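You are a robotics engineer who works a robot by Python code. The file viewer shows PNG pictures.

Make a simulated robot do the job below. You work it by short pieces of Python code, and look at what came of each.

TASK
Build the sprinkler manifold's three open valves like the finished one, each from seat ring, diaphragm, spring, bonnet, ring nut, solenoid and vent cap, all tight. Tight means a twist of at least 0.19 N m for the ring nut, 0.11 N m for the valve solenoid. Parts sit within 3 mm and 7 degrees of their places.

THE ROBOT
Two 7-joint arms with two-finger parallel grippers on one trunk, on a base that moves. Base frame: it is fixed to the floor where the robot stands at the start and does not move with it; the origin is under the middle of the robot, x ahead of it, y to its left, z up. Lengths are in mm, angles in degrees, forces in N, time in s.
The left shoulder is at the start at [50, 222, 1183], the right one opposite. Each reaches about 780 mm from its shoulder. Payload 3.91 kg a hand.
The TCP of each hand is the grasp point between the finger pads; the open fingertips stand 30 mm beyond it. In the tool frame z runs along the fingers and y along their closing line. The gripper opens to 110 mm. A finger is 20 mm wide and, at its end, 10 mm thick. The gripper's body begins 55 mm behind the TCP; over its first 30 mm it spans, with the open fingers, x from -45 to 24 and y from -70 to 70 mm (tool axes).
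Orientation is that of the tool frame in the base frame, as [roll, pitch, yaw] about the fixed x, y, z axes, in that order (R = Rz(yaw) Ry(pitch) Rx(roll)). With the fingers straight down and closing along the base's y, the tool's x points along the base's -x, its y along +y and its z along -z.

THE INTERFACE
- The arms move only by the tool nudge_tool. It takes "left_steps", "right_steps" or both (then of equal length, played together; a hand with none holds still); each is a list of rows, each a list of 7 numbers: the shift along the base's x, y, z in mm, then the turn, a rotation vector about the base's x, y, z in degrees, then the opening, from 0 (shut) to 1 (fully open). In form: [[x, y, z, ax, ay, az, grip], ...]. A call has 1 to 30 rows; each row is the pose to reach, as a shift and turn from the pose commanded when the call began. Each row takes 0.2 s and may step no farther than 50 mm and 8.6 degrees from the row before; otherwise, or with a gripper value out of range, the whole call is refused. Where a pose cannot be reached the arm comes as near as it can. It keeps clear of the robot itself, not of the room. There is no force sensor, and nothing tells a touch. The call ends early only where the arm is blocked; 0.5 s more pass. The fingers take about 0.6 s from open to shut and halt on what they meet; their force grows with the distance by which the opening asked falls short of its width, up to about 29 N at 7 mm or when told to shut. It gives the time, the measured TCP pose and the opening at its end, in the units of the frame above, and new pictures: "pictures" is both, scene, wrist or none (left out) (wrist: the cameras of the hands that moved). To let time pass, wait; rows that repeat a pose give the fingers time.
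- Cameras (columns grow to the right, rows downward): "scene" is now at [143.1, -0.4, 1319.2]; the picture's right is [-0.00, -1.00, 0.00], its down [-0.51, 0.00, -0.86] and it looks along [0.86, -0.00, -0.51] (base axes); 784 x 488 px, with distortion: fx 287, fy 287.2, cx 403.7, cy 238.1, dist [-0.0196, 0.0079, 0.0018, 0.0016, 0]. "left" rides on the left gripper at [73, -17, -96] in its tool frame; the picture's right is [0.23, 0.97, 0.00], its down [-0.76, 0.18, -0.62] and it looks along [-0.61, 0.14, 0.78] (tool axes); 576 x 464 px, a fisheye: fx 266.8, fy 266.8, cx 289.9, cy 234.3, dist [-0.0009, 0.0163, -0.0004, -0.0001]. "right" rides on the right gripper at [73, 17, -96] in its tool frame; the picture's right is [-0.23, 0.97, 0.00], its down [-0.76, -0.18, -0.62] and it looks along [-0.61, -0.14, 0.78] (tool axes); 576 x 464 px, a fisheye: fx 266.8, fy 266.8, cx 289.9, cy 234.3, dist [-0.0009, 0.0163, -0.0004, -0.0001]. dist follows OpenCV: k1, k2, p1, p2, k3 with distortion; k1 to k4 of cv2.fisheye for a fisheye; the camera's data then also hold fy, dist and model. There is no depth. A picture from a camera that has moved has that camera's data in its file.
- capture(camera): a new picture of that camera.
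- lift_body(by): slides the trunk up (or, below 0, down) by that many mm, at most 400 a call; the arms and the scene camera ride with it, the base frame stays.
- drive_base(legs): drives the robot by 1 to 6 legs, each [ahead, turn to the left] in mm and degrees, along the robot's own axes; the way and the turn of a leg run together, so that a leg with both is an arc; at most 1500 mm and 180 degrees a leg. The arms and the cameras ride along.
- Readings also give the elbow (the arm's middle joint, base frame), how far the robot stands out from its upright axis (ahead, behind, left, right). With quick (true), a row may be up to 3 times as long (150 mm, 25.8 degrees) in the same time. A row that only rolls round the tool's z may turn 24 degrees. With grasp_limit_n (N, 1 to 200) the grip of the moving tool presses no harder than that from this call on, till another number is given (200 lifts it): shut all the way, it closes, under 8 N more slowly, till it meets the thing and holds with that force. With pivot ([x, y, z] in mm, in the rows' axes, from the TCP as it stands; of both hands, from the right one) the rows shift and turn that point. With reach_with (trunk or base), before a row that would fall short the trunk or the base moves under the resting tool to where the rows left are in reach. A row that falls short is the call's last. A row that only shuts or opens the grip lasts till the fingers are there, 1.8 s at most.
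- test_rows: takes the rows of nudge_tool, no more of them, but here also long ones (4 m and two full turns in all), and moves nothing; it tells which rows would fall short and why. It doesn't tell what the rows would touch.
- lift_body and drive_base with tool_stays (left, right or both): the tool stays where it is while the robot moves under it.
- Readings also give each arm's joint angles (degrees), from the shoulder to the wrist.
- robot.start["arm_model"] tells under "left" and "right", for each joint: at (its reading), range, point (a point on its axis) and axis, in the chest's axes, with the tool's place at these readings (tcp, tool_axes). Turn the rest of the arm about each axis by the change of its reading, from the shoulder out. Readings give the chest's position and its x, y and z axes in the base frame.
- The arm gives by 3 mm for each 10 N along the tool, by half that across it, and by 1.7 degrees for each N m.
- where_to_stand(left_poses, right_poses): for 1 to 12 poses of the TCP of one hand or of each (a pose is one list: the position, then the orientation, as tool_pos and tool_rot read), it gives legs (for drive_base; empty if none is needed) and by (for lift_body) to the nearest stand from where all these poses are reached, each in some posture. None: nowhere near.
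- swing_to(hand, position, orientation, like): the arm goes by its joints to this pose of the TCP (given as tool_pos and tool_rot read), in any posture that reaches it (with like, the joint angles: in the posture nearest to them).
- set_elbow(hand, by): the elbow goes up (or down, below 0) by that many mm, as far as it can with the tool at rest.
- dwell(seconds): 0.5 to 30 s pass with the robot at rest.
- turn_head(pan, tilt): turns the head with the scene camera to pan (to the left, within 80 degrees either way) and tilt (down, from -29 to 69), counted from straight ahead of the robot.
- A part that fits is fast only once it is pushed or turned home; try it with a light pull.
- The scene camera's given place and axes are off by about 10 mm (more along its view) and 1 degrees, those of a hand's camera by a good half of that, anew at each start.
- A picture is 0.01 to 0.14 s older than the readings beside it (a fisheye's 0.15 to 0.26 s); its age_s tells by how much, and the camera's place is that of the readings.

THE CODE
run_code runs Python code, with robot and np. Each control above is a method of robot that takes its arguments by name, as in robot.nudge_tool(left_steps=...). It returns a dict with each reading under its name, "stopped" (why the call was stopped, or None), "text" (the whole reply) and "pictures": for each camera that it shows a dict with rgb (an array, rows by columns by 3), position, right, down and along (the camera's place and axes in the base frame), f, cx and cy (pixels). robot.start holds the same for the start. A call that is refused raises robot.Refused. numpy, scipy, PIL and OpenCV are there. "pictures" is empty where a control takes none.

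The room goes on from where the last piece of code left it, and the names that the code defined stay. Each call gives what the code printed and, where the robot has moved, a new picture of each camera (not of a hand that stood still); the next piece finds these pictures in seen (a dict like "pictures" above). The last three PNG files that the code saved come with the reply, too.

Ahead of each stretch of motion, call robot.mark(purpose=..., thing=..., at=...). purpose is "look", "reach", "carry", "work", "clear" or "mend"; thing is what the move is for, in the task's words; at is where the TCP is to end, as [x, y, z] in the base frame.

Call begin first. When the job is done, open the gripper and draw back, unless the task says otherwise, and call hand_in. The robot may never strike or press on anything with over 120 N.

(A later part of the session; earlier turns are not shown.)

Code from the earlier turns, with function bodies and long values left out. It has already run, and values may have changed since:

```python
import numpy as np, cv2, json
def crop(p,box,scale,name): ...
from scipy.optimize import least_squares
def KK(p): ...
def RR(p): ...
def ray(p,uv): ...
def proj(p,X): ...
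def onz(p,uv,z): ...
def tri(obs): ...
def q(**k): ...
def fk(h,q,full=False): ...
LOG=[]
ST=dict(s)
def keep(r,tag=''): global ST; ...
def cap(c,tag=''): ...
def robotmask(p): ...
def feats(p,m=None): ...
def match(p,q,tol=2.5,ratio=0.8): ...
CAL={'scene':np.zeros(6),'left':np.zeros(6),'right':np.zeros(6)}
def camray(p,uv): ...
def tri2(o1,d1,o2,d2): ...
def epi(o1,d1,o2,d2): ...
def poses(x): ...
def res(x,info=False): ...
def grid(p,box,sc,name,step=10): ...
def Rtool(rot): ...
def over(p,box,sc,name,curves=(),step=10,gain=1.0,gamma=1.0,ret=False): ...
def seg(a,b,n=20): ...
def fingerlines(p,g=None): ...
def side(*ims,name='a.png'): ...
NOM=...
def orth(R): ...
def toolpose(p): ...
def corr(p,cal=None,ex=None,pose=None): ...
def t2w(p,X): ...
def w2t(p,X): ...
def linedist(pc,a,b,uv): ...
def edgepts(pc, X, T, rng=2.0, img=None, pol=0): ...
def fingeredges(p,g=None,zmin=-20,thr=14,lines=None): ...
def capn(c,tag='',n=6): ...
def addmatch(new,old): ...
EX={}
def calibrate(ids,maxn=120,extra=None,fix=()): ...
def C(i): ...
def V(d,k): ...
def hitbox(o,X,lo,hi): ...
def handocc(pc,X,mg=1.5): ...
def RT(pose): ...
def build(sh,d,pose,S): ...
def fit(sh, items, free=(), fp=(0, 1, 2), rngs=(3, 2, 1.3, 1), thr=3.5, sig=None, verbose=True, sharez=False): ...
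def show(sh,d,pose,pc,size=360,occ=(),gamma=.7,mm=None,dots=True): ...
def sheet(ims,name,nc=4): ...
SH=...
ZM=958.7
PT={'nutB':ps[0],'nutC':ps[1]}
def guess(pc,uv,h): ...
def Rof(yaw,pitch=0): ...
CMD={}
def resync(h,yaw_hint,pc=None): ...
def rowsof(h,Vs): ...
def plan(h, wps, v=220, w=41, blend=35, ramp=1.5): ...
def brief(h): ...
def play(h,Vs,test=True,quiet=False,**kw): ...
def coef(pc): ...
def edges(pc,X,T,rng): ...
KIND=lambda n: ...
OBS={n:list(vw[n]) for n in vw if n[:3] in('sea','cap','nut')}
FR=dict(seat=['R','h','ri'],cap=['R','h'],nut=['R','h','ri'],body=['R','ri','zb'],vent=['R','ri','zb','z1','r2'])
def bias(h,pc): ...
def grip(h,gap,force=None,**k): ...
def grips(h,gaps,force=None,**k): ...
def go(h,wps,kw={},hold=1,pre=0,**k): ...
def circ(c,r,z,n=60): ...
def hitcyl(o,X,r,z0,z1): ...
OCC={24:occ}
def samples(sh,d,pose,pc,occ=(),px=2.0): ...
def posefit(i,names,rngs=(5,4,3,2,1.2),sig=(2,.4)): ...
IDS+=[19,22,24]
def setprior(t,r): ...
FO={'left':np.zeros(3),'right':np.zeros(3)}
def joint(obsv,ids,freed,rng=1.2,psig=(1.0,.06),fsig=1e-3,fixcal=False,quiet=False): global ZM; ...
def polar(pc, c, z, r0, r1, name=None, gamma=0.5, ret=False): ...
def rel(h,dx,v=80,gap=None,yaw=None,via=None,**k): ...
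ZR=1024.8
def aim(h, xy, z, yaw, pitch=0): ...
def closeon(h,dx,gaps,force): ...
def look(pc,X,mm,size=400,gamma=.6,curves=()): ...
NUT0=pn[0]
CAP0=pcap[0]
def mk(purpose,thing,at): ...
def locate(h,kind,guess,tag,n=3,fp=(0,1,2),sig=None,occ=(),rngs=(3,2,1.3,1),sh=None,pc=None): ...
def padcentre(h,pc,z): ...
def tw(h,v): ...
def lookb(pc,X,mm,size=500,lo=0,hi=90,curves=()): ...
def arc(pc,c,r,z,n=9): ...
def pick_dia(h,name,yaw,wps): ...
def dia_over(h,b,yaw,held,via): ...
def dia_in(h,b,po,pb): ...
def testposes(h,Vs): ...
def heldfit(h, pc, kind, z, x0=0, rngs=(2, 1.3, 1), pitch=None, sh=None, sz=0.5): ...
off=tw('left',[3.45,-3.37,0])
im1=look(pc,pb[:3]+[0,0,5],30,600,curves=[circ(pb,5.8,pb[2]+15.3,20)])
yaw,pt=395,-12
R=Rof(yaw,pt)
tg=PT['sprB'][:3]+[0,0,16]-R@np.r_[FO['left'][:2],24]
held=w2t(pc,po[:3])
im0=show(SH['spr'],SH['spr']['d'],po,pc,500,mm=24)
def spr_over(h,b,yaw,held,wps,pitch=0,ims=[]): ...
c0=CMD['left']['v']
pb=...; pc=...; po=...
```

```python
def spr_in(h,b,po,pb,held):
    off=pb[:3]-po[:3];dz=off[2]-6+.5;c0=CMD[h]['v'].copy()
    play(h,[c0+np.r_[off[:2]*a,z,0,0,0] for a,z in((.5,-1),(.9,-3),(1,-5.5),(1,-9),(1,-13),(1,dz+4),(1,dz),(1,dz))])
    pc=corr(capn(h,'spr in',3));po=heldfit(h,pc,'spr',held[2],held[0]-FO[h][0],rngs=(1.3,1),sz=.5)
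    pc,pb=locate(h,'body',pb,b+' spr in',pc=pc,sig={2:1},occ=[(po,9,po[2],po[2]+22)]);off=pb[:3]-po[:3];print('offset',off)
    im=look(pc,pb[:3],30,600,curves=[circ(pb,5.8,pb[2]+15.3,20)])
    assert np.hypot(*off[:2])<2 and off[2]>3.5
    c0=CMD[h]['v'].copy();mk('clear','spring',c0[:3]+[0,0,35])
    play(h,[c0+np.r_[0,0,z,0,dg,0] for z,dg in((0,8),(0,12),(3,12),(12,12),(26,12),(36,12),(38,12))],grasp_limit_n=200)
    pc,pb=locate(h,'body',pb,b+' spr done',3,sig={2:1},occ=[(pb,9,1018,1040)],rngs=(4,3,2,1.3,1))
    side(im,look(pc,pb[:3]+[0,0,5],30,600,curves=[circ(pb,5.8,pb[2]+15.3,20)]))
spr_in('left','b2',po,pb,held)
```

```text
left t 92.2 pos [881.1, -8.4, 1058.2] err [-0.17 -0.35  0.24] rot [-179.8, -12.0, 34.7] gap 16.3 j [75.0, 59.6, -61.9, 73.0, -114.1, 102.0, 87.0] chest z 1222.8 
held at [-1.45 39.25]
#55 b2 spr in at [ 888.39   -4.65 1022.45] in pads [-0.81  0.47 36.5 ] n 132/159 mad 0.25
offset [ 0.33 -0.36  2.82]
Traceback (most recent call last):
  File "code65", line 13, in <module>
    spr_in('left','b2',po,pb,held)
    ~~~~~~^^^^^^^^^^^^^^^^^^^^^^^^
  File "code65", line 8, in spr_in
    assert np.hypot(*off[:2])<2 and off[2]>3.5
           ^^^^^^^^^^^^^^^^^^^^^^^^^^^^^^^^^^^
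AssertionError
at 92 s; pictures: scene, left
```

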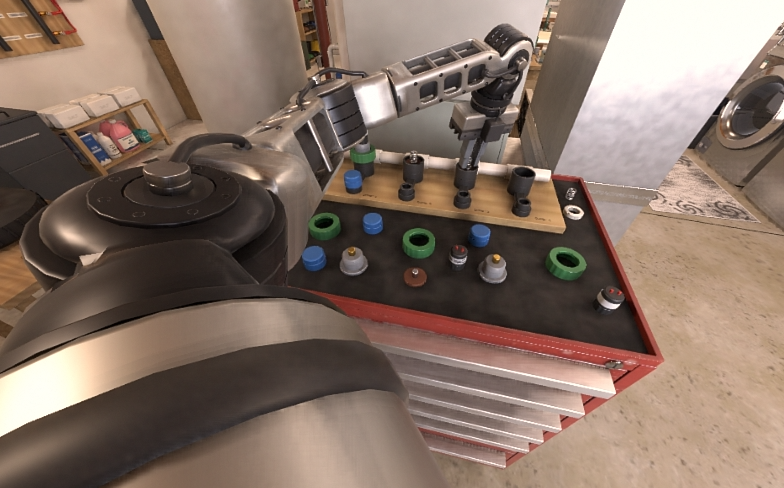

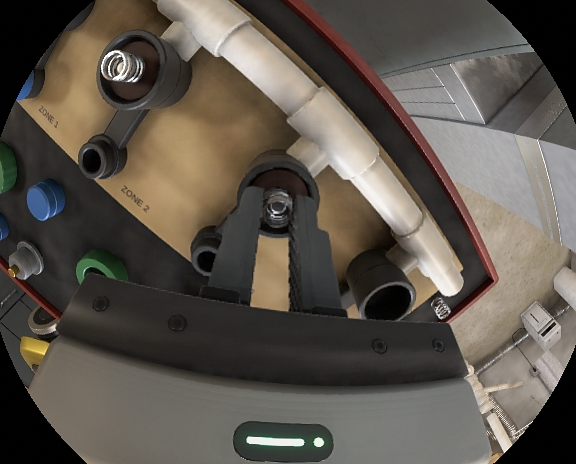

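```python
h='left';c0=CMD[h]['v'].copy();mk('clear','spring',c0[:3]+[0,0,35])
play(h,[c0+np.r_[0,0,z,0,dg,0] for z,dg in((-.5,8),(-.5,12),(3,12),(12,12),(26,12),(36,12),(38,12))],grasp_limit_n=200)
pc,pb=locate(h,'body',pb,'b2 spr done',3,sig={2:1},occ=[(pb,9,1018,1040)],rngs=(4,3,2,1.3,1))
im=look(pc,pb[:3]+[0,0,5],30,600,curves=[circ(pb,5.8,pb[2]+15.3,20)])
pc2,pb1=locate(h,'body',PT['b1'],'b1',pc=pc,sig={2:1},occ=[(PT['b1'],9,1018,1040)],rngs=(4,3,2,1.3,1))
side(im,look(pc,pb1[:3]+[0,0,5],30,600,curves=[circ(pb1,5.8,pb1[2]+15.3,20)]))
vis={35:['nutA','capA'],41:['v1','capB','nutA','nutB','b1'],44:['v2','capC','nutB','capB'],46:['v2','capC','nutB','capB','b2'],47:['v1','v2','capB','nutA'],48:['v1','v2','capB','nutA'],49:['b1','b2','b3','capB','nutA','v3'],50:['b1','b2','b3','capB','nutA'],51:['b1','b2','b3','capB','nutA'],54:['b1','b2','b3','v1','capB','nutB'],55:['b1','b2','b3','v1','capB','nutB'],56:['b1','b2','b3','v1','capB','nutB']}
for i,ns in vis.items():
    EX[i]=posefit(i,ns,rngs=(4,3,2,1.2),sig=(1.5,.08))
    if i not in IDS: IDS.append(i)
    for n in ns: OBS[n].append(i)
for rg in(1.5,1.2,1.1): joint(OBS,IDS,FR,rg,fsig=3,psig=(.9,.06),quiet=rg>1.15)
for i in IDS[-21:]: print(i,LOG[i]['rot'][2],EX[i])
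print({n:PT[n][:3] for n in('b1','b2','b3','v1','v2','v3')})
```

```text
left t 94.3 pos [882.4, -8.9, 1096.8] err [ 1.13 -0.85  0.84] rot [-179.8, -12.0, 34.7] gap 26.3 j [79.6, 58.7, -61.0, 71.7, -114.4, 106.9, 85.4] chest z 1222.8 
#56 b2 spr done at [ 888.52   -5.46 1024.62] in pads [-9.22  0.52 72.16] n 129/169 mad 0.25
#56 b1 at [ 884.71  111.58 1025.42] in pads [ 53.07 -97.82  84.93] n 181/203 mad 0.25
35 [ 0.23  0.56 -0.87  0.01 -0.01 -0.  ] {'nutA': 0.29, 'capA': 0.34}
41 [ 1.06 -0.27 -2.1   0.01  0.02  0.05] {'v1': 0.26, 'capB': 0.2, 'nutA': 0.18, 'nutB': 0.28, 'b1': 0.28}
44 [ 0.72  0.31  1.75 -0.04  0.07 -0.06] {'v2': 0.45, 'capC': 0.22, 'nutB': 0.2, 'capB': 0.16}
46 [ 0.99 -0.5  -0.24 -0.06  0.06 -0.01] {'v2': 0.41, 'capC': 0.31, 'nutB': 0.2, 'capB': 0.2, 'b2': 0.3}
47 [-0.34 -0.65  3.11  0.03  0.02  0.06] {'v1': 0.33, 'v2': 0.34, 'capB': 0.34, 'nutA': 0.3}
48 [-0.    1.17  0.17  0.04  0.05  0.04] {'v1': 0.25, 'v2': 0.38, 'capB': 0.27, 'nutA': 0.36}
49 [-0.07 -1.17  1.73  0.06 -0.02  0.09] {'b1': 0.48, 'b2': 0.24, 'b3': 0.28, 'capB': 0.24, 'nutA': 0.24, 'v3': 0.6}
50 [-1.55 -0.16  0.99  0.04 -0.01  0.08] {'b1': 0.45, 'b2': 0.17, 'b3': 0.23, 'capB': 0.34, 'nutA': 0.31}
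51 [-0.44  0.72 -0.78  0.08 -0.    0.05] {'b1': 0.37, 'b2': 0.24, 'b3': 0.23, 'capB': 0.19, 'nutA': 0.21}
54 [-1.8  -0.07  1.52  0.1   0.08  0.12] {'b1': 0.43, 'b2': 0.41, 'b3': 0.18, 'v1': 0.2, 'capB': 0.18, 'nutB': 0.27}
55 [-1.31 -0.55  1.52  0.09  0.09  0.11] {'b1': 0.32, 'b2': 0.37, 'b3': 0.22, 'v1': 0.22, 'capB': 0.21, 'nutB': 0.3}
56 [-1.46  0.17 -0.88  0.09  0.08  0.1 ] {'b1': 0.29, 'b2': 0.31, 'b3': 0.2, 'v1': 0.24, 'capB': 0.19, 'nutB': 0.25}
scene [ 1.93 -5.34  3.53  0.21 -0.17 -0.86] [0.41 0.73 0.76 0.03 0.03 0.03]
left [ 7.68 -3.41 -1.79  0.46  0.01  0.56] [0.22 0.6  0.78 0.02 0.03 0.03]
right [-11.24  -1.21  -0.4    0.04   0.36   0.21] [0.62 0.76 0.93 0.04 0.04 0.04]
finger offs {'left': array([ 1.5 ,  0.17, -1.18]), 'right': array([ 1.24,  0.31, -1.15])} [0.23 0.2  0.97]
seat {'R': 18.76, 'h': 8.48, 'ri': 11.34}
cap {'R': 18.31, 'h': 23.91}
nut {'R': 28.8, 'h': 20.29, 'ri': 17.83}
body {'R': 23.81, 'ri': 19.37, 'zb': -47.01}
vent {'R': 17.76, 'ri': 8.86, 'zb': -25.1, 'z1': -11.99, 'r2': 13.96}
{'zbody': (1023.92, 0.97), 'zmat': (958.69, 0.97), 'zvent': (1001.68, 0.97)}
17 -179.9 [-0.55  1.23  0.17  0.06  0.03 -0.04]
19 -180.0 [ 0.32 -0.09 -0.4  -0.07 -0.01 -0.03]
22 -114.9 [ 0.51 -0.07  0.17  0.    0.02 -0.07]
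24 -115.0 [-1.18  0.47 -0.8  -0.   -0.06 -0.02]
26 -114.9 [-1.26 -0.42  0.66 -0.02 -0.07 -0.04]
29 -89.9 [ 0.15  0.6   0.57  0.01  0.   -0.02]
31 -90.0 [ 0.36 -0.3   0.02 -0.02  0.04 -0.01]
32 -90.0 [-0.03 -0.11 -0.16  0.03  0.03  0.  ]
34 -90.0 [ 1.28 -0.76 -0.97  0.03  0.01  0.05]
35 -90.0 [-0.01  0.59 -1.17  0.01 -0.01 -0.01]
41 -90.2 [ 1.17 -0.57 -1.89 -0.   -0.03  0.03]
44 -89.9 [ 0.49  0.32  1.41 -0.03  0.04 -0.03]
46 -89.9 [ 0.74 -0.68 -0.43 -0.04  0.01 -0.03]
47 19.7 [ 0.19 -0.6   2.58 -0.01  0.01  0.01]
48 19.7 [ 0.64  0.81 -0.31  0.03  0.02 -0.  ]
49 19.7 [ 0.52 -1.2   1.29 -0.01 -0.01  0.04]
50 19.7 [-0.86 -0.21  0.6  -0.01 -0.01  0.01]
51 19.7 [ 0.14  0.66 -1.21  0.03 -0.01  0.01]
54 34.7 [-1.08  0.04  1.32  0.02  0.03  0.07]
55 34.7 [-0.58 -0.38  1.3   0.01  0.04  0.05]
56 34.7 [-0.72  0.23 -1.02  0.01  0.03  0.05]
{'b1': array([ 883.11,  112.59, 1023.92]), 'b2': array([ 887.05,   -5.09, 1023.92]), 'b3': array([ 890.96, -122.84, 1023.92]), 'v1': array([ 808.22,  110.14, 1001.68]), 'v2': array([ 812.1 ,   -7.7 , 1001.68]), 'v3': array([ 816.88, -125.63, 1001.68])}
at 94 s; pictures: scene, left, a.png
```

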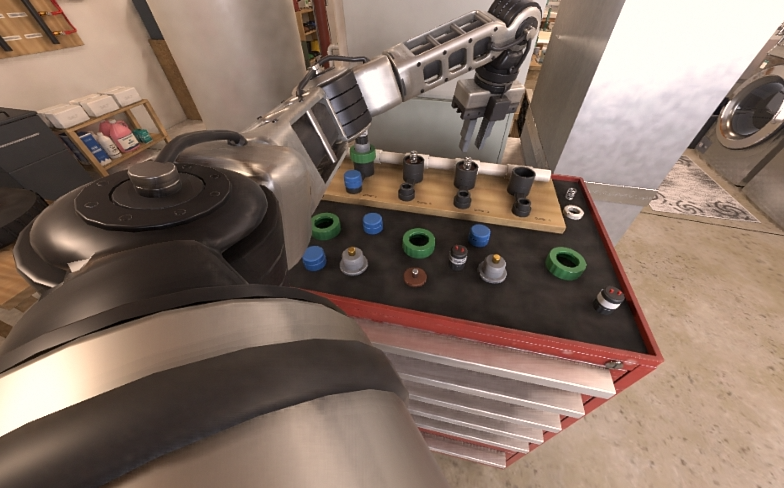

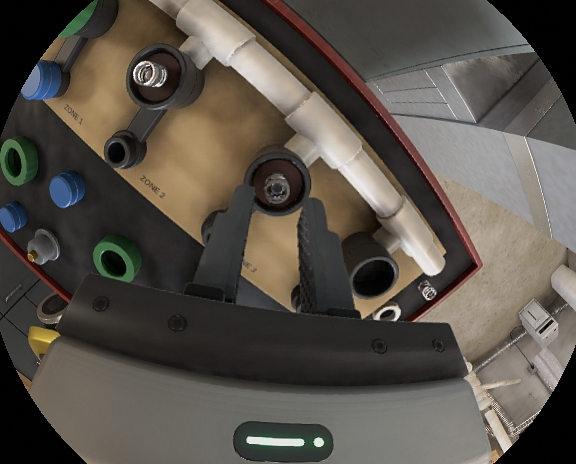

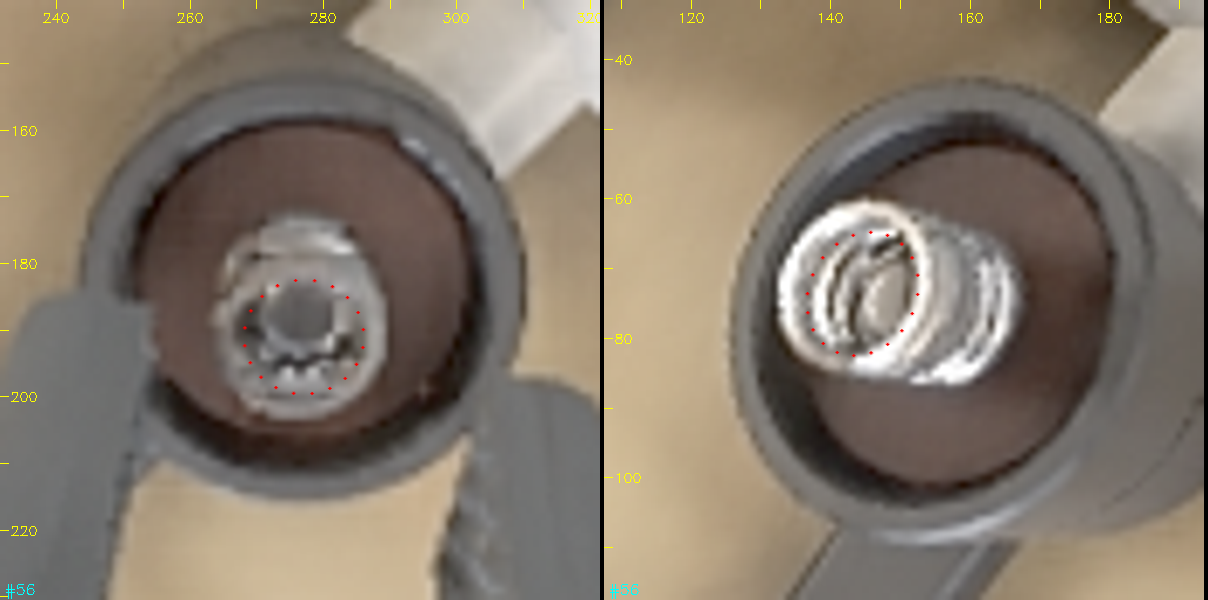

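```python
# fix the height gauge: fingertips at tool z 30
for h in FO:
    dz=-FO[h][2];CAL[h][:3]+=NOM[h][1].T@np.array([0,0,dz]);FO[h][2]=0
dzw=-1.17
for n in PT: PT[n][2]+=dzw
for i in EX:
    if LOG[i]['cam']=='scene': pass
CAL['scene'][:3]+=orth(RR(LOG[11])).T@np.array([0,0,dzw])
ZM+=dzw;ZR=PT['b1'][2]+.7
for n in PT:
    if len(n)>2 and n!='cap0': PT[n][2]=ZM
dn,pn=fit(SH['nut']|dict(circ=[]),[dict(pose=NUT0+[0,0,-1,0,0],views=[C(i) for i in(11,14,16,17,19,49,50,51)],occ=[(NUT0,17,1030,1054),(NUT0,14.5,1050,1092)])],fp=(0,1,2),rngs=(2,1.3,1));NUT0=pn[0]
dc,pcap=fit(SH['cap'],[dict(pose=CAP0+[0,0,-1,0,0],views=[C(i) for i in(8,11,14,16,17,19,47,48,49,50)])],fp=(0,1,2),rngs=(2,1.3,1));CAP0=pcap[0];PT['cap0']=CAP0
d,ps=fit(SH['bon'],[dict(pose=PT['bonC'],views=[C(i) for i in(17,19,22,11,14,24,44,46)]),dict(pose=PT['bonB'],views=[C(i) for i in(35,29,11,14,49)]),dict(pose=PT['bonA'],views=[C(i) for i in(8,11,14,24,26,31,41,56)])],fp=(0,1),free=['R','zb','h','r1','h1','r2','h2','r3','H'],rngs=(2,1.3,1))
SH['bon']['d']=d;PT.update(zip(['bonC','bonB','bonA'],ps));print(ZM,ZR)
def pick(h,kind,name,thing,yaw,wps,tip,opn,gaps,force,wrange,v=220,fs={2:.7}):
    tg=aim(h,PT[name],ZM+30+tip,yaw);mk('reach',thing,tg)
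    go(h,wps+[(tg[0],tg[1],tg[2]+50,yaw,opn),(*tg,yaw,opn,0,80)],v=v,ramp=2.5)
    pc,po=locate(h,kind,PT[name],name+' pre',sig=fs,rngs=(4,3,2,1.3,1));e=w2t(pc,po[:3])-FO[h]
    im=show(SH[kind],SH[kind]['d'],po,pc,500);side(im)
    assert np.abs(e[:2]).max()<4
    closeon(h,tw(h,[e[0]*.7,e[1]*.7,0]),gaps,force)
    pc,po=locate(h,kind,po,name+' held',3,sig=fs,rngs=(3,2,1.3,1));side(im,show(SH[kind],SH[kind]['d'],po,pc,500))
    assert wrange[0]<ST[h+'_finger_gap']<wrange[1]
    return w2t(pc,po[:3])
c0=CMD['left']['v'];t_=PT['bonC']
held=pick('left','bon','bonC','bonnet',395,[(c0[0]-25,c0[1]-5,1110,395,30,-10),(t_[0]+25,t_[1]+6,1095,395,44,0)],13.5,44,[40,36.5,29.5,29.5,29.5],7,(31,34.5))
```

```text
{} [ 878.78  230.6  1014.73] n 705 mad 0.34
{} [804.11 228.29 989.46] n 796 mad 0.29
{'R': 23.42, 'zb': 5.77, 'h': 9.99, 'r1': 16.93, 'h1': 31.19, 'r2': 14.84, 'h2': 33.99, 'r3': 5.86, 'H': 43.11} [650.04 -75.06 957.52] [646.92 320.12 957.52] [607.73 153.54 957.52] n 2667 mad 0.24
957.5185075928814 1023.4455299980677
left t 97.1 pos [648.9, -77.4, 1001.9] err [ 0.19 -1.61  0.88] rot [-179.7, -0.3, 35.1] gap 44.0 j [67.1, 63.5, -69.3, 117.7, -98.9, 95.0, 131.6] chest z 1222.1 
#57 bonC pre at [651.02 -76.1  958.51] in pads [ 0.81  0.46 43.38] n 244/275 mad 0.25
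left t 99.1 pos [648.7, -77.2, 1001.8] err [-0.66 -1.47  0.78] rot [179.8, -0.1, 35.1] gap 33.8 j [66.9, 63.8, -69.1, 118.0, -99.0, 94.5, 131.6] chest z 1222.1 
#58 bonC held at [650.88 -76.2  959.01] in pads [ 0.64  0.09 42.85] n 224/248 mad 0.25
at 99 s; pictures: scene, left, a.png
```

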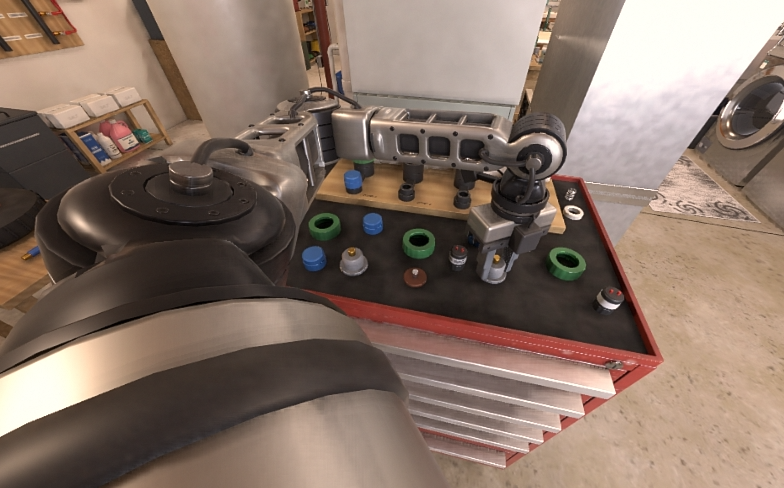

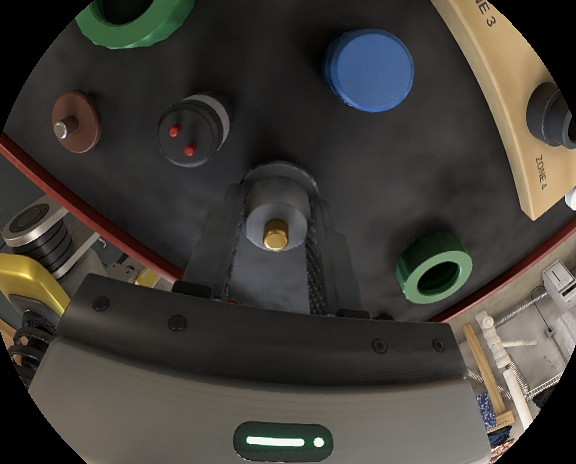

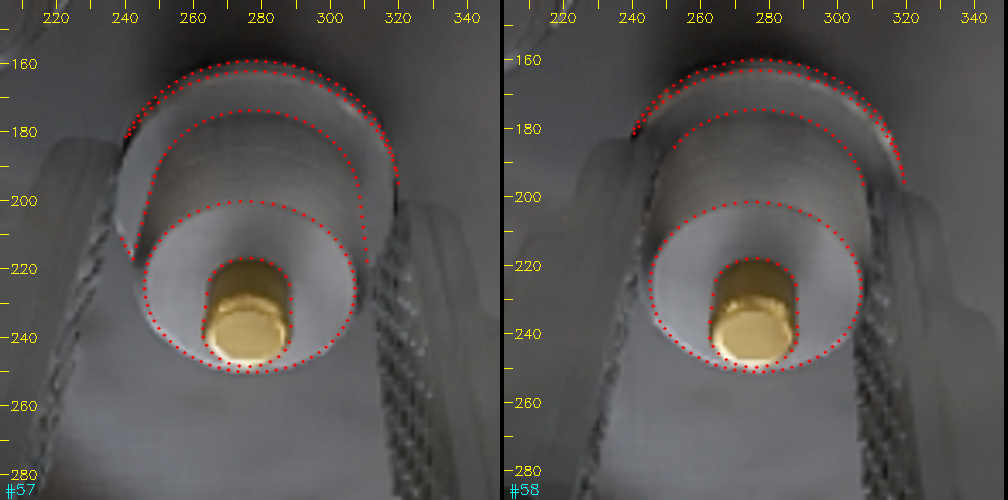

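```python
print('elbow',ST['left_elbow'])
def brief(h):
    print(h,'t',ST['clock'],'pos',ST[h+'_tool_pos'],'err',np.array(ST[h+'_tool_pos'])-CMD[h]['v'][:3],'rot',ST[h+'_tool_rot'],'gap',ST[h+'_finger_gap'],'j',ST[h+'_joint angles'],'elbow',ST[h+'_elbow'],'chest z',ST['chest position'][2],'STOPPED: '+str(ST['stopped']) if ST['stopped'] else '')
def bon_over(h,b,yaw,held,wps):
    g=CMD[h]['v'][4];tg=PT[b][:3]-Rof(yaw)@held;tg[2]=ZR+15+5+held[2]
    mk('carry','bonnet',tg-[0,0,26])
    go(h,wps+[(tg[0],tg[1],tg[2]+25,yaw,g,0,120),(*tg,yaw,g,0,50)],v=200,ramp=2.5)
    pc=corr(capn(h,'bon over',4))
    pc,po=locate(h,'bon',t2w(pc,held),'bon over '+b,pc=pc,rngs=(1.5,1,1),sig={2:.4})
    im=show(SH['bon'],SH['bon']['d'],po,pc,500)
    OCC[pc['i']]=[(po,24,po[2]+5,po[2]+10.5),(po,19.5,po[2]-.5,po[2]+35)]
    _,pb=locate(h,'body',PT[b],b,pc=pc,sig={2:.7},rngs=(3,2,1.3,1));print('offset',pb[:3]-po[:3])
    side(im,show(SH['body'],SH['body']['d'],pb,pc,500,gamma=.55,mm=38),look(pc,pb[:3],38,500))
    return pc,po,pb
c0=CMD['left']['v'];g=c0[4]
pc,po,pb=bon_over('left','b2',395,held,[(c0[0],c0[1],1085,395,g,0,120),(845,-17,1125,395,g)])
```

```text
elbow [660.7, 212.5, 1170.1]
left t 102.4 pos [884.8, -7.4, 1086.5] err [-0.34 -1.3   0.2 ] rot [179.8, -0.1, 35.0] gap 33.8 j [81.7, 58.2, -63.4, 61.7, -103.5, 104.7, 80.2] elbow [672.0, 177.4, 1209.6] chest z 1222.1 
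#59 bon over b2 at [ 886.95   -6.64 1043.31] in pads [ 0.52  0.1  43.2 ] n 221/248 mad 0.13
#59 b2 at [ 887.44   -5.22 1022.61] in pads [ 1.73 -0.86 63.89] n 109/125 mad 0.13
offset [  0.49   1.42 -20.7 ]
at 102 s; pictures: scene, left, a.png
```

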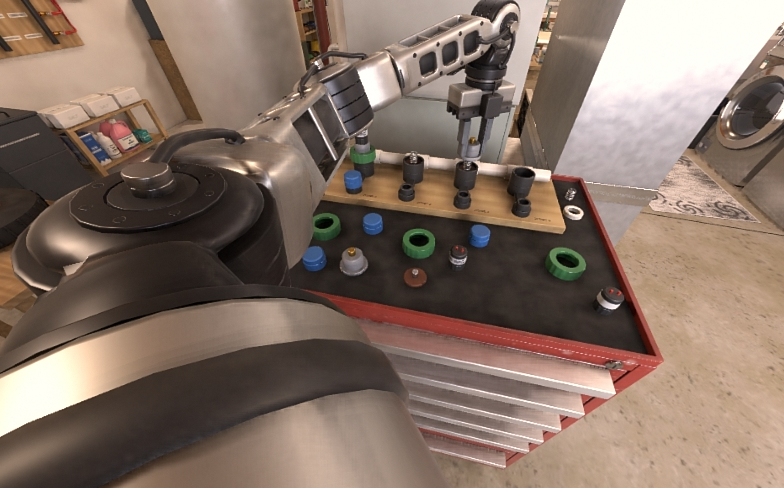

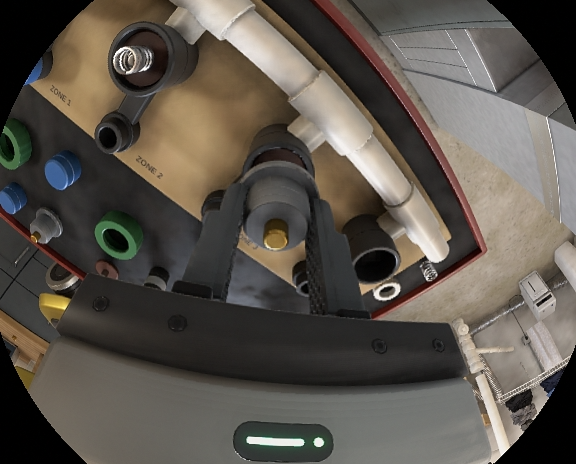

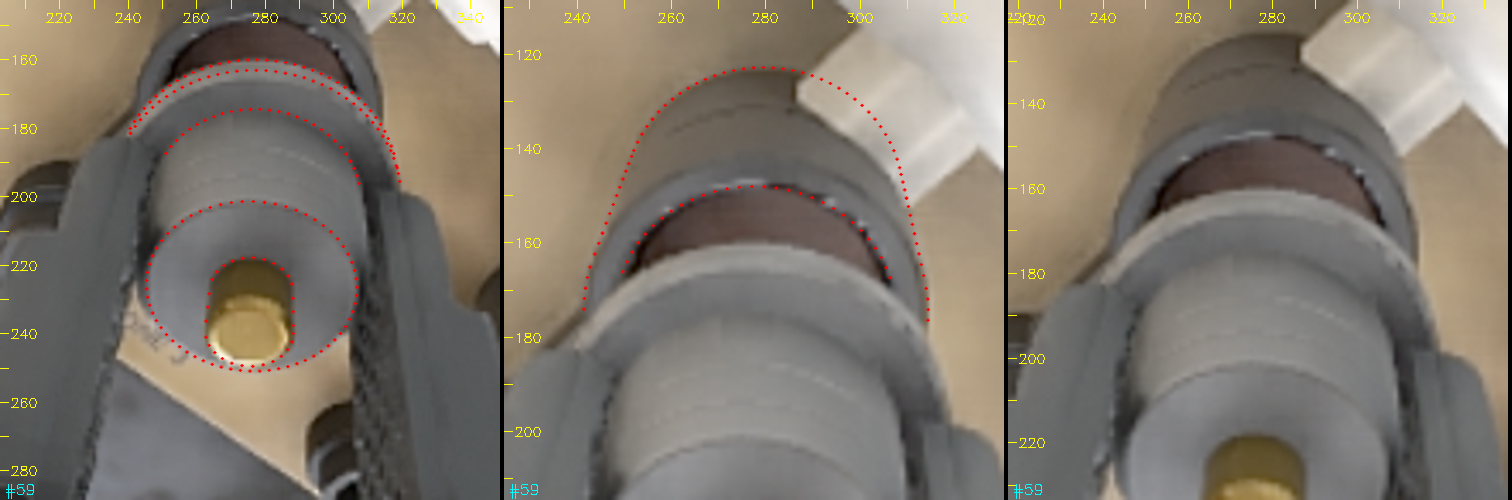

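```python
def descend(h,off,dz,steps=(1,3,5.5,9,13,17),tail=(5.5,2.5,0,0),**kw):
    c0=CMD[h]['v'].copy();zs=[-a for a in steps if a<-dz-tail[0]-1]+[dz+a for a in tail];aa=[.5,.9]+[1]*30
    return play(h,[c0+np.r_[off[:2]*a,z,0,0,0] for a,z in zip(aa,zs)],**kw)
def bon_in(h,b,po,pb,held):
    off=pb[:3]-po[:3];descend(h,off,off[2]+.7-5.8-1.0)
    pc=corr(capn(h,'bon in',4))
    pc,po=locate(h,'bon',t2w(pc,held),'bon in '+b,pc=pc,rngs=(2,1.5,1,1),sig={2:.7})
    im=show(SH['bon'],SH['bon']['d'],po,pc,500)
    OCC[pc['i']]=[(po,24,po[2]+5,po[2]+10.5),(po,19.5,po[2]-.5,po[2]+35)]
    _,pb=locate(h,'body',np.r_[po[:2],po[2]+5],b,pc=pc,sig={2:2},rngs=(3,2,1.3,1));print('offset',pb[:3]-po[:3])
    side(im,show(SH['body'],SH['body']['d'],pb,pc,500,gamma=.55,mm=38),look(corr(capn('scene','bon in',3)),PT[b],45,500))
    return pc,po,pb
pc,po,pb=bon_in('left','b2',po,pb,held)
```

```text
left t 104.5 pos [886.1, -4.1, 1062.0] err [0.46 0.58 2.5 ] rot [179.7, -0.1, 35.1] gap 33.8 j [78.5, 59.0, -63.6, 62.5, -103.1, 101.4, 80.4] elbow [672.6, 183.1, 1198.2] chest z 1222.2 
#60 bon in b2 at [ 887.71   -3.67 1018.64] in pads [ 0.42  0.1  43.34] n 223/248 mad 0.25
#60 b2 at [ 887.81   -4.04 1023.03] in pads [ 0.29  0.48 38.95] n 67/88 mad 0.13
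offset [ 0.1  -0.37  4.39]
at 105 s; pictures: scene, left, a.png
```

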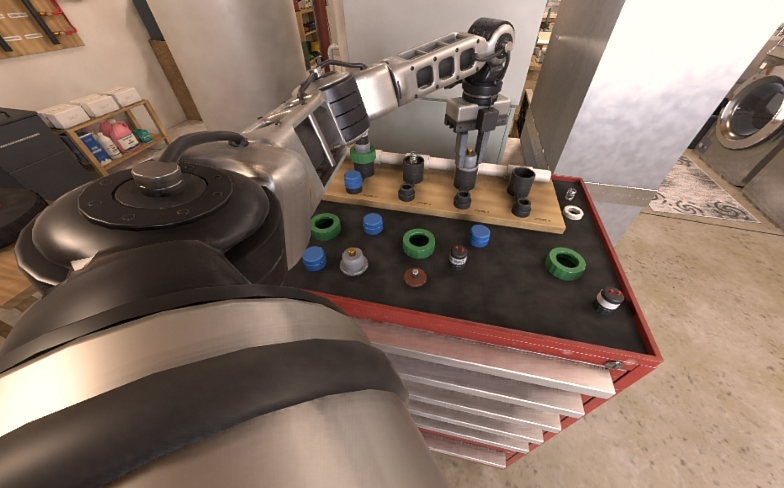

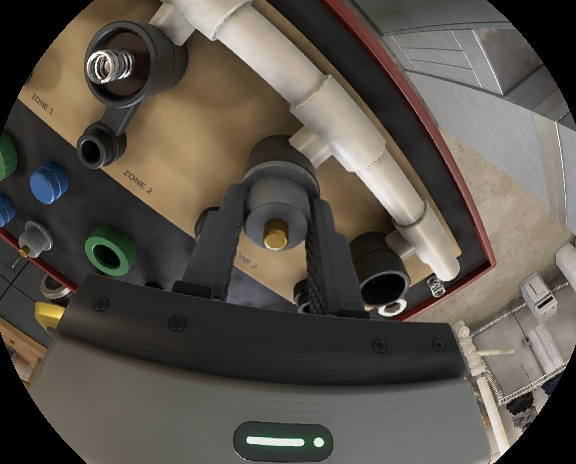

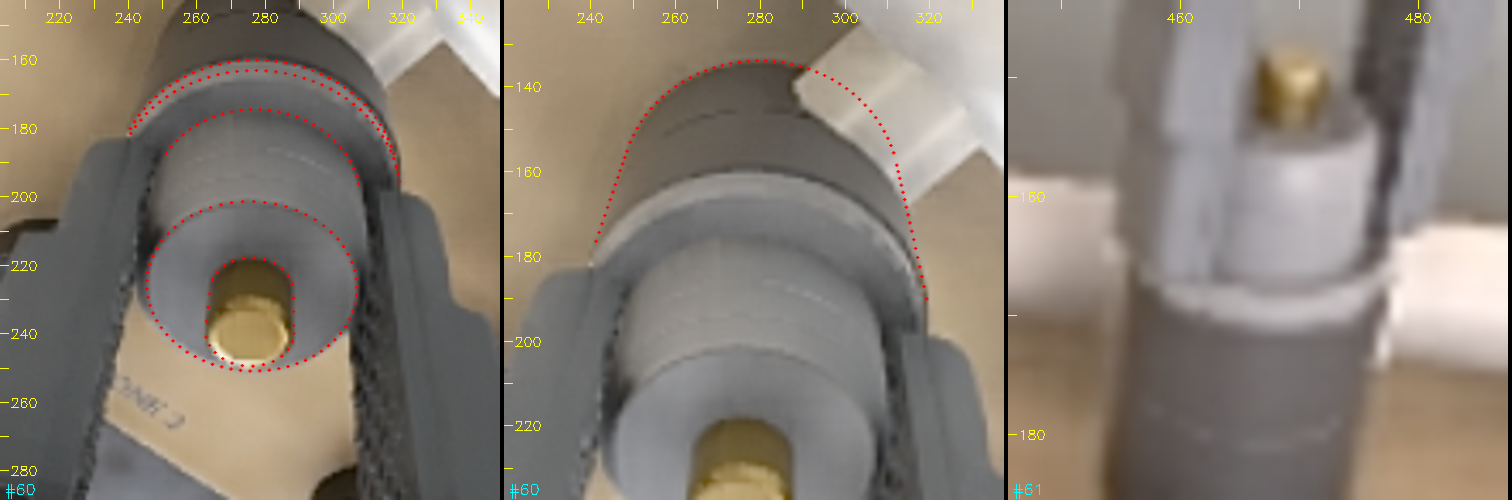

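```python
def release(h,thing,gap,up=1.2,n=2):
    c0=CMD[h]['v'].copy();mk('clear',thing,c0[:3]+[0,0,40]);v=c0.copy();v[4]=gap;v[2]+=up
    play(h,[v]*n,grasp_limit_n=200,quiet=True)
release('left','bonnet',44,1.5)
c0=CMD['left']['v'];t_=PT['bonB']
held=pick('left','bon','bonB','bonnet',395,[(c0[0],c0[1],1125,395,44,0,130),(t_[0]+22,t_[1]-28,1095,395,44,0)],13.5,44,[40,36.5,29.5,29.5,29.5],7,(31,34.5))
c0=CMD['left']['v'];g=c0[4]
pc,po,pb=bon_over('left','b1',395,held,[(c0[0],c0[1],1085,395,g,0,120),(850,125,1125,395,g)])
```

```text
left t 108.7 pos [646.4, 319.7, 1001.8] err [0.81 0.3  0.78] rot [-179.8, -0.1, 35.0] gap 43.6 j [85.2, 138.3, -95.6, 119.4, -91.3, 80.7, 60.6] elbow [381.9, 423.1, 1238.1] chest z 1224.3 
#62 bonB pre at [647.85 320.61 956.89] in pads [ 0.45 -0.03 44.89] n 243/271 mad 0.25
left t 110.5 pos [646.5, 319.5, 1001.8] err [ 0.67 -0.09  0.78] rot [-179.8, -0.1, 35.0] gap 34.0 j [85.2, 138.3, -95.6, 119.4, -91.3, 80.7, 60.6] elbow [381.9, 423.1, 1238.1] chest z 1224.3 
#63 bonB held at [648.13 320.13 958.37] in pads [ 0.41  0.29 43.4 ] n 226/248 mad 0.25
left t 114.3 pos [880.7, 110.6, 1087.0] err [-0.59 -1.27  0.15] rot [-179.8, -0.1, 35.0] gap 34.0 j [73.1, 75.0, -56.6, 69.8, -100.3, 104.6, 71.8] elbow [643.7, 262.5, 1207.8] chest z 1224.4 
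#64 bon over b1 at [ 882.35  111.13 1043.37] in pads [ 0.36  0.26 43.57] n 209/247 mad 0.13
#64 b1 at [ 883.13  112.62 1022.85] in pads [ 1.84 -0.46 64.09] n 109/126 mad 0.25
offset [  0.78   1.5  -20.51]
at 114 s; pictures: scene, left, a.png
```

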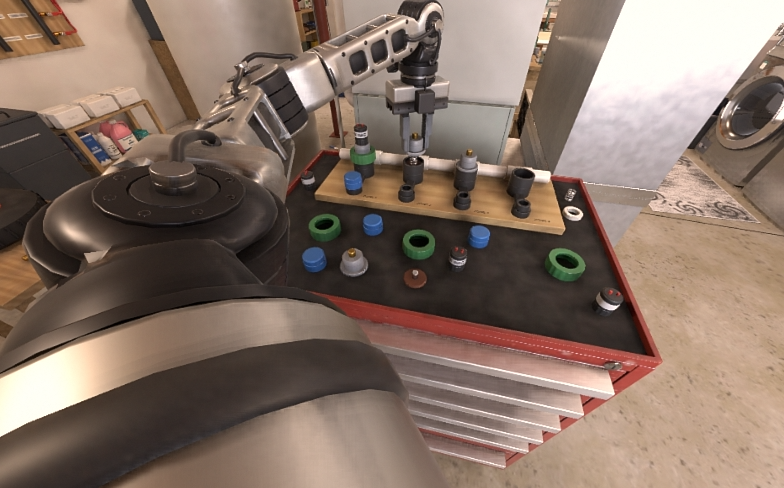

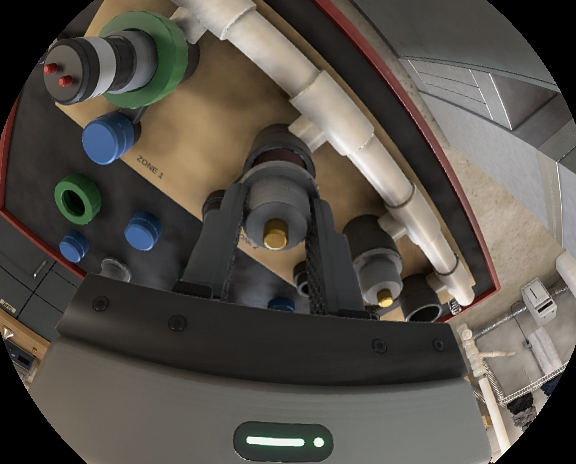

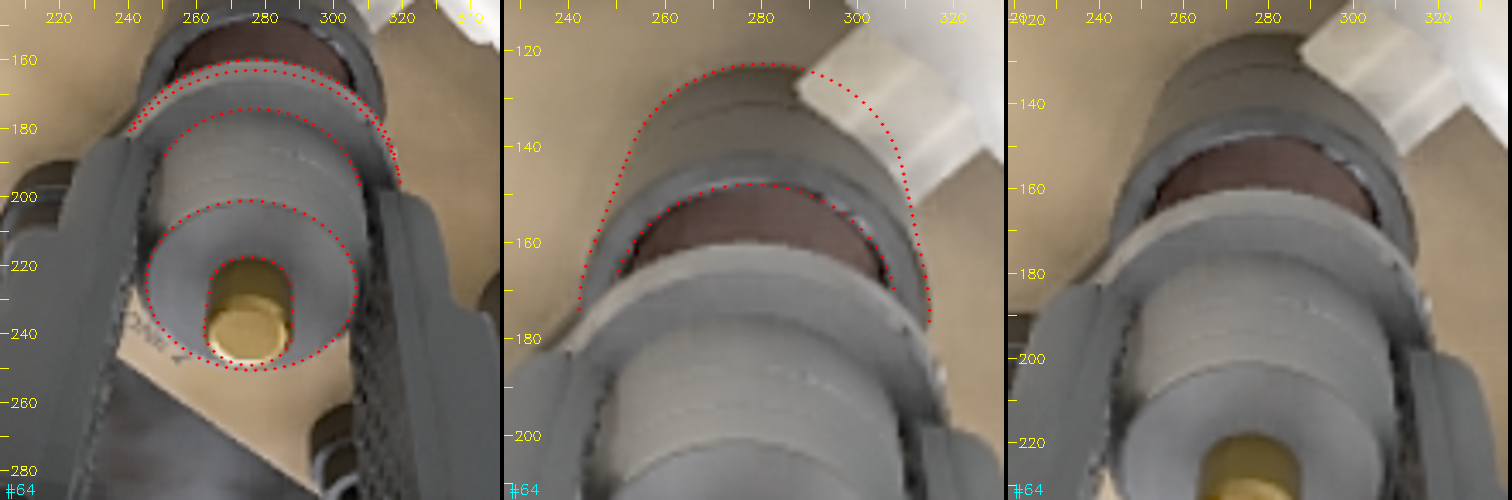

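```python
pb_=pb.copy();pb_[:2]-=(pb[:2]-po[:2])*.12
pc,po,pb=bon_in('left','b1',po,pb_,held)
```

```text
left t 116.4 pos [882.9, 112.5, 1061.9] err [ 0.93 -0.69  1.66] rot [-179.9, -0.2, 35.0] gap 34.0 j [69.6, 75.8, -57.4, 70.2, -99.2, 100.3, 71.8] elbow [643.8, 267.3, 1206.0] chest z 1224.5 
#65 bon in b1 at [ 884.65  112.81 1018.77] in pads [ 0.31  0.25 43.56] n 219/247 mad 0.13
#65 b1 at [ 883.77  112.47 1020.69] in pads [-0.6   0.02 41.64] n 67/86 mad 0.13
offset [-0.89 -0.33  1.92]
at 116 s; pictures: scene, left, a.png
```

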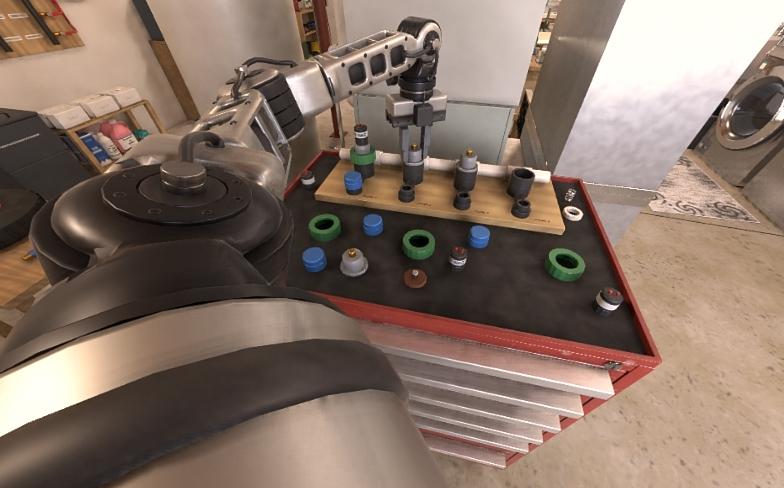

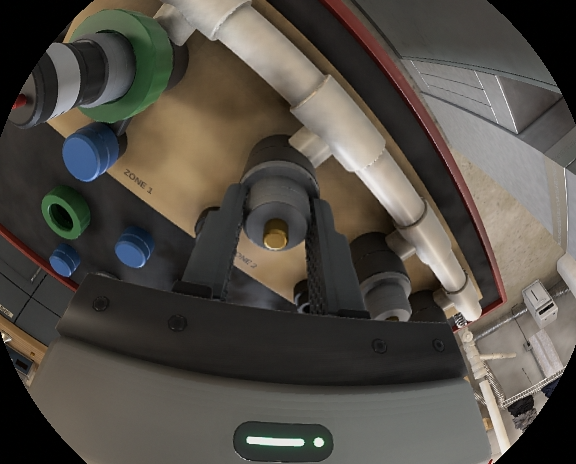

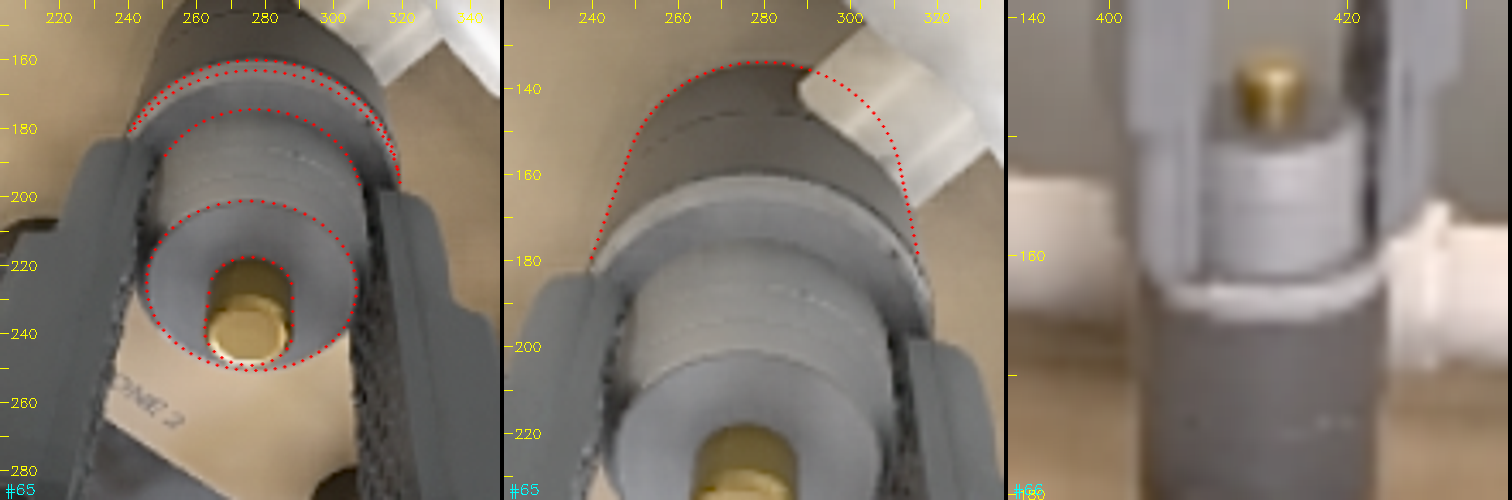

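```python
S25=corr(LOG[25]);L24=C(24)
def tz(z,x): return t2w(L24,[x,-17,z])
g1=np.vstack([seg(tz(z,30),tz(z,130),11) for z in(-55,-75,-95)])
im1=over(S25,(450,20,570,130),7,None,[g1,t2w(L24,[[73,-17,-96]])],ret=True)
b2=PT['b2'];u=np.array([1,.034,0]);w=np.array([-.034,1,0])
L56=C(56)
ims=[]
for pcx in(C(56),C(32)):
    pass
print(tri([(C(31),(199,118)),(C(51),(268,100))]) if False else '')
# pipe silhouette lines
def pipe_res(x,obs):
    out=[]
    for pcx,uv in obs:
        d=ray(pcx,uv);n=np.cross(d,w);n/=np.linalg.norm(n);out.append(abs((pcx['position']-np.array([x[0],0,x[1]]))@n)-x[2])
    return out
im2=over(C(32),(165,115,255,225),7,None,ret=True);im3=over(C(22),(0,205,70,315),7,None,ret=True)
side(im1,im2);side(im3,over(S25,(440,145,500,185),14,None,ret=True),name='b.png')
```

```text
at 116 s; pictures: a.png, b.png
```

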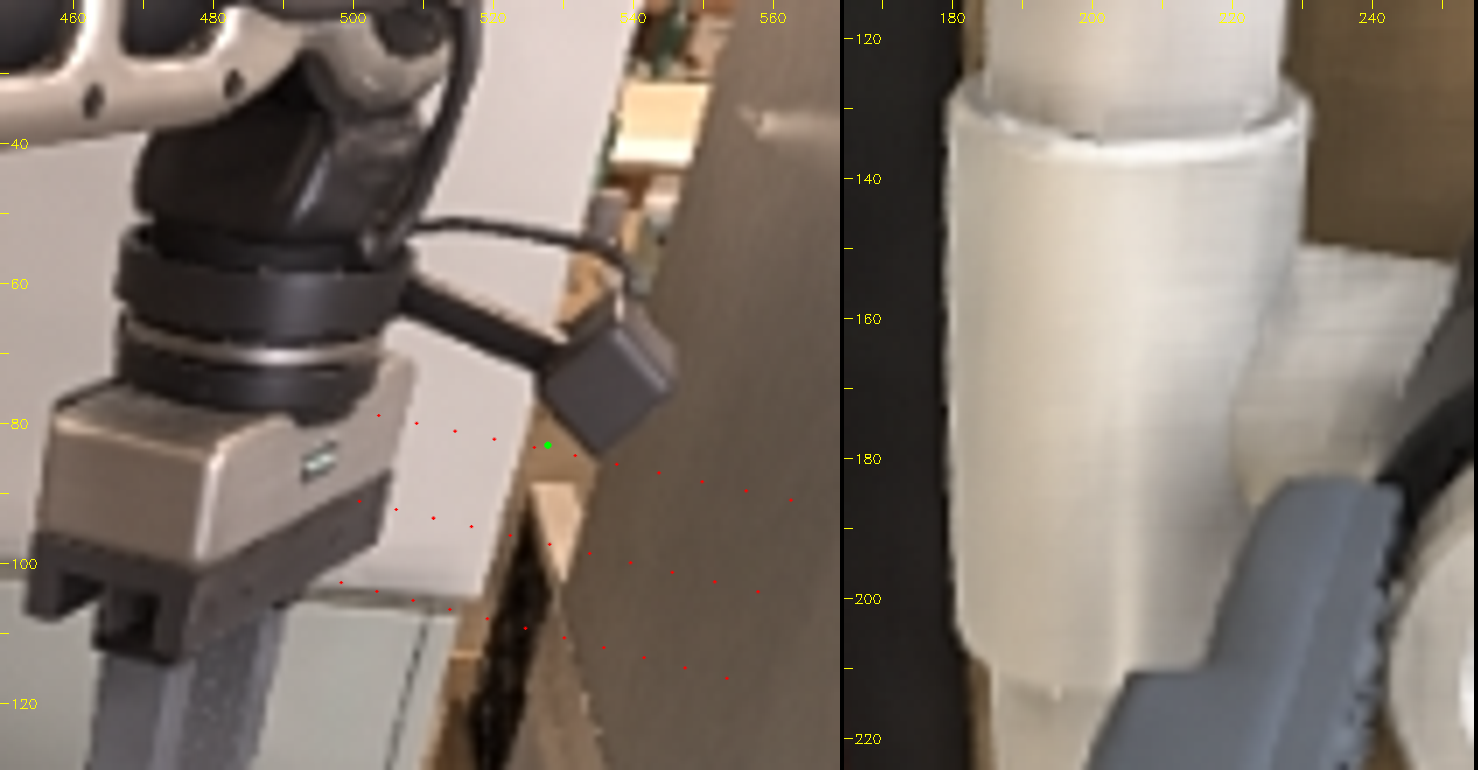

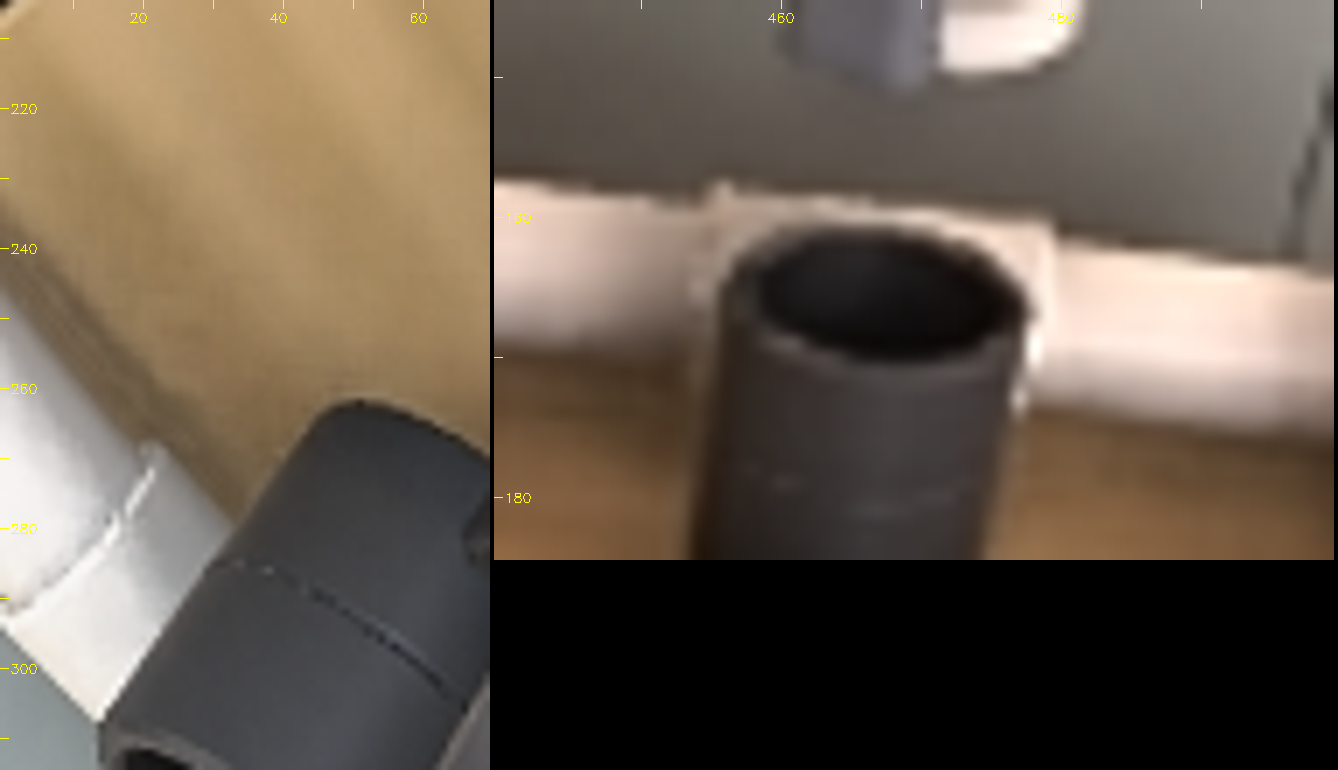

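```python
o=least_squares(pipe_res,[938,992,17],args=([(C(32),(179.5,140)),(C(32),(230.5,140)),(S25,(467,158.7)),(C(22),(22.5,267.5))],));print('tee',o.x,o.fun)
assert o.x[1]+o.x[2]<1013
release('left','bonnet',46,1.2)
c0=CMD['left']['v'];t_=PT['nutA']
held=pick('left','nut','nutA','ring nut',478,[(c0[0],c0[1],1125,402,55,0,130),(t_[0]+22,t_[1]-15,1085,466,70,0)],3.5,70,[65,61,52,52,52],8,(55,59.5))
```

```text
tee [938.69 993.38  16.68] [-0.39 -0.29  0.4   0.28]
left t 120.6 pos [682.3, 241.6, 990.2] err [-0.44  0.39 -0.82] rot [179.9, 0.0, 117.8] gap 69.6 j [73.1, 123.4, -90.4, 120.5, -89.3, 72.6, 159.4] elbow [462.4, 407.1, 1269.7] chest z 1223.1 
#67 nutA pre at [683.06 243.26 955.24] in pads [-0.17  1.33 35.28] n 279/341 mad 0.25
left t 122.4 pos [683.5, 240.4, 990.6] err [-0.12 -1.15 -0.42] rot [179.9, 0.0, 117.8] gap 58.0 j [73.1, 123.2, -90.3, 120.3, -89.3, 72.7, 159.3] elbow [461.7, 410.2, 1263.6] chest z 1223.1 
#68 nutA held at [682.42 242.74 958.42] in pads [ 0.99  0.13 32.3 ] n 253/306 mad 0.37
at 122 s; pictures: scene, left, a.png
```

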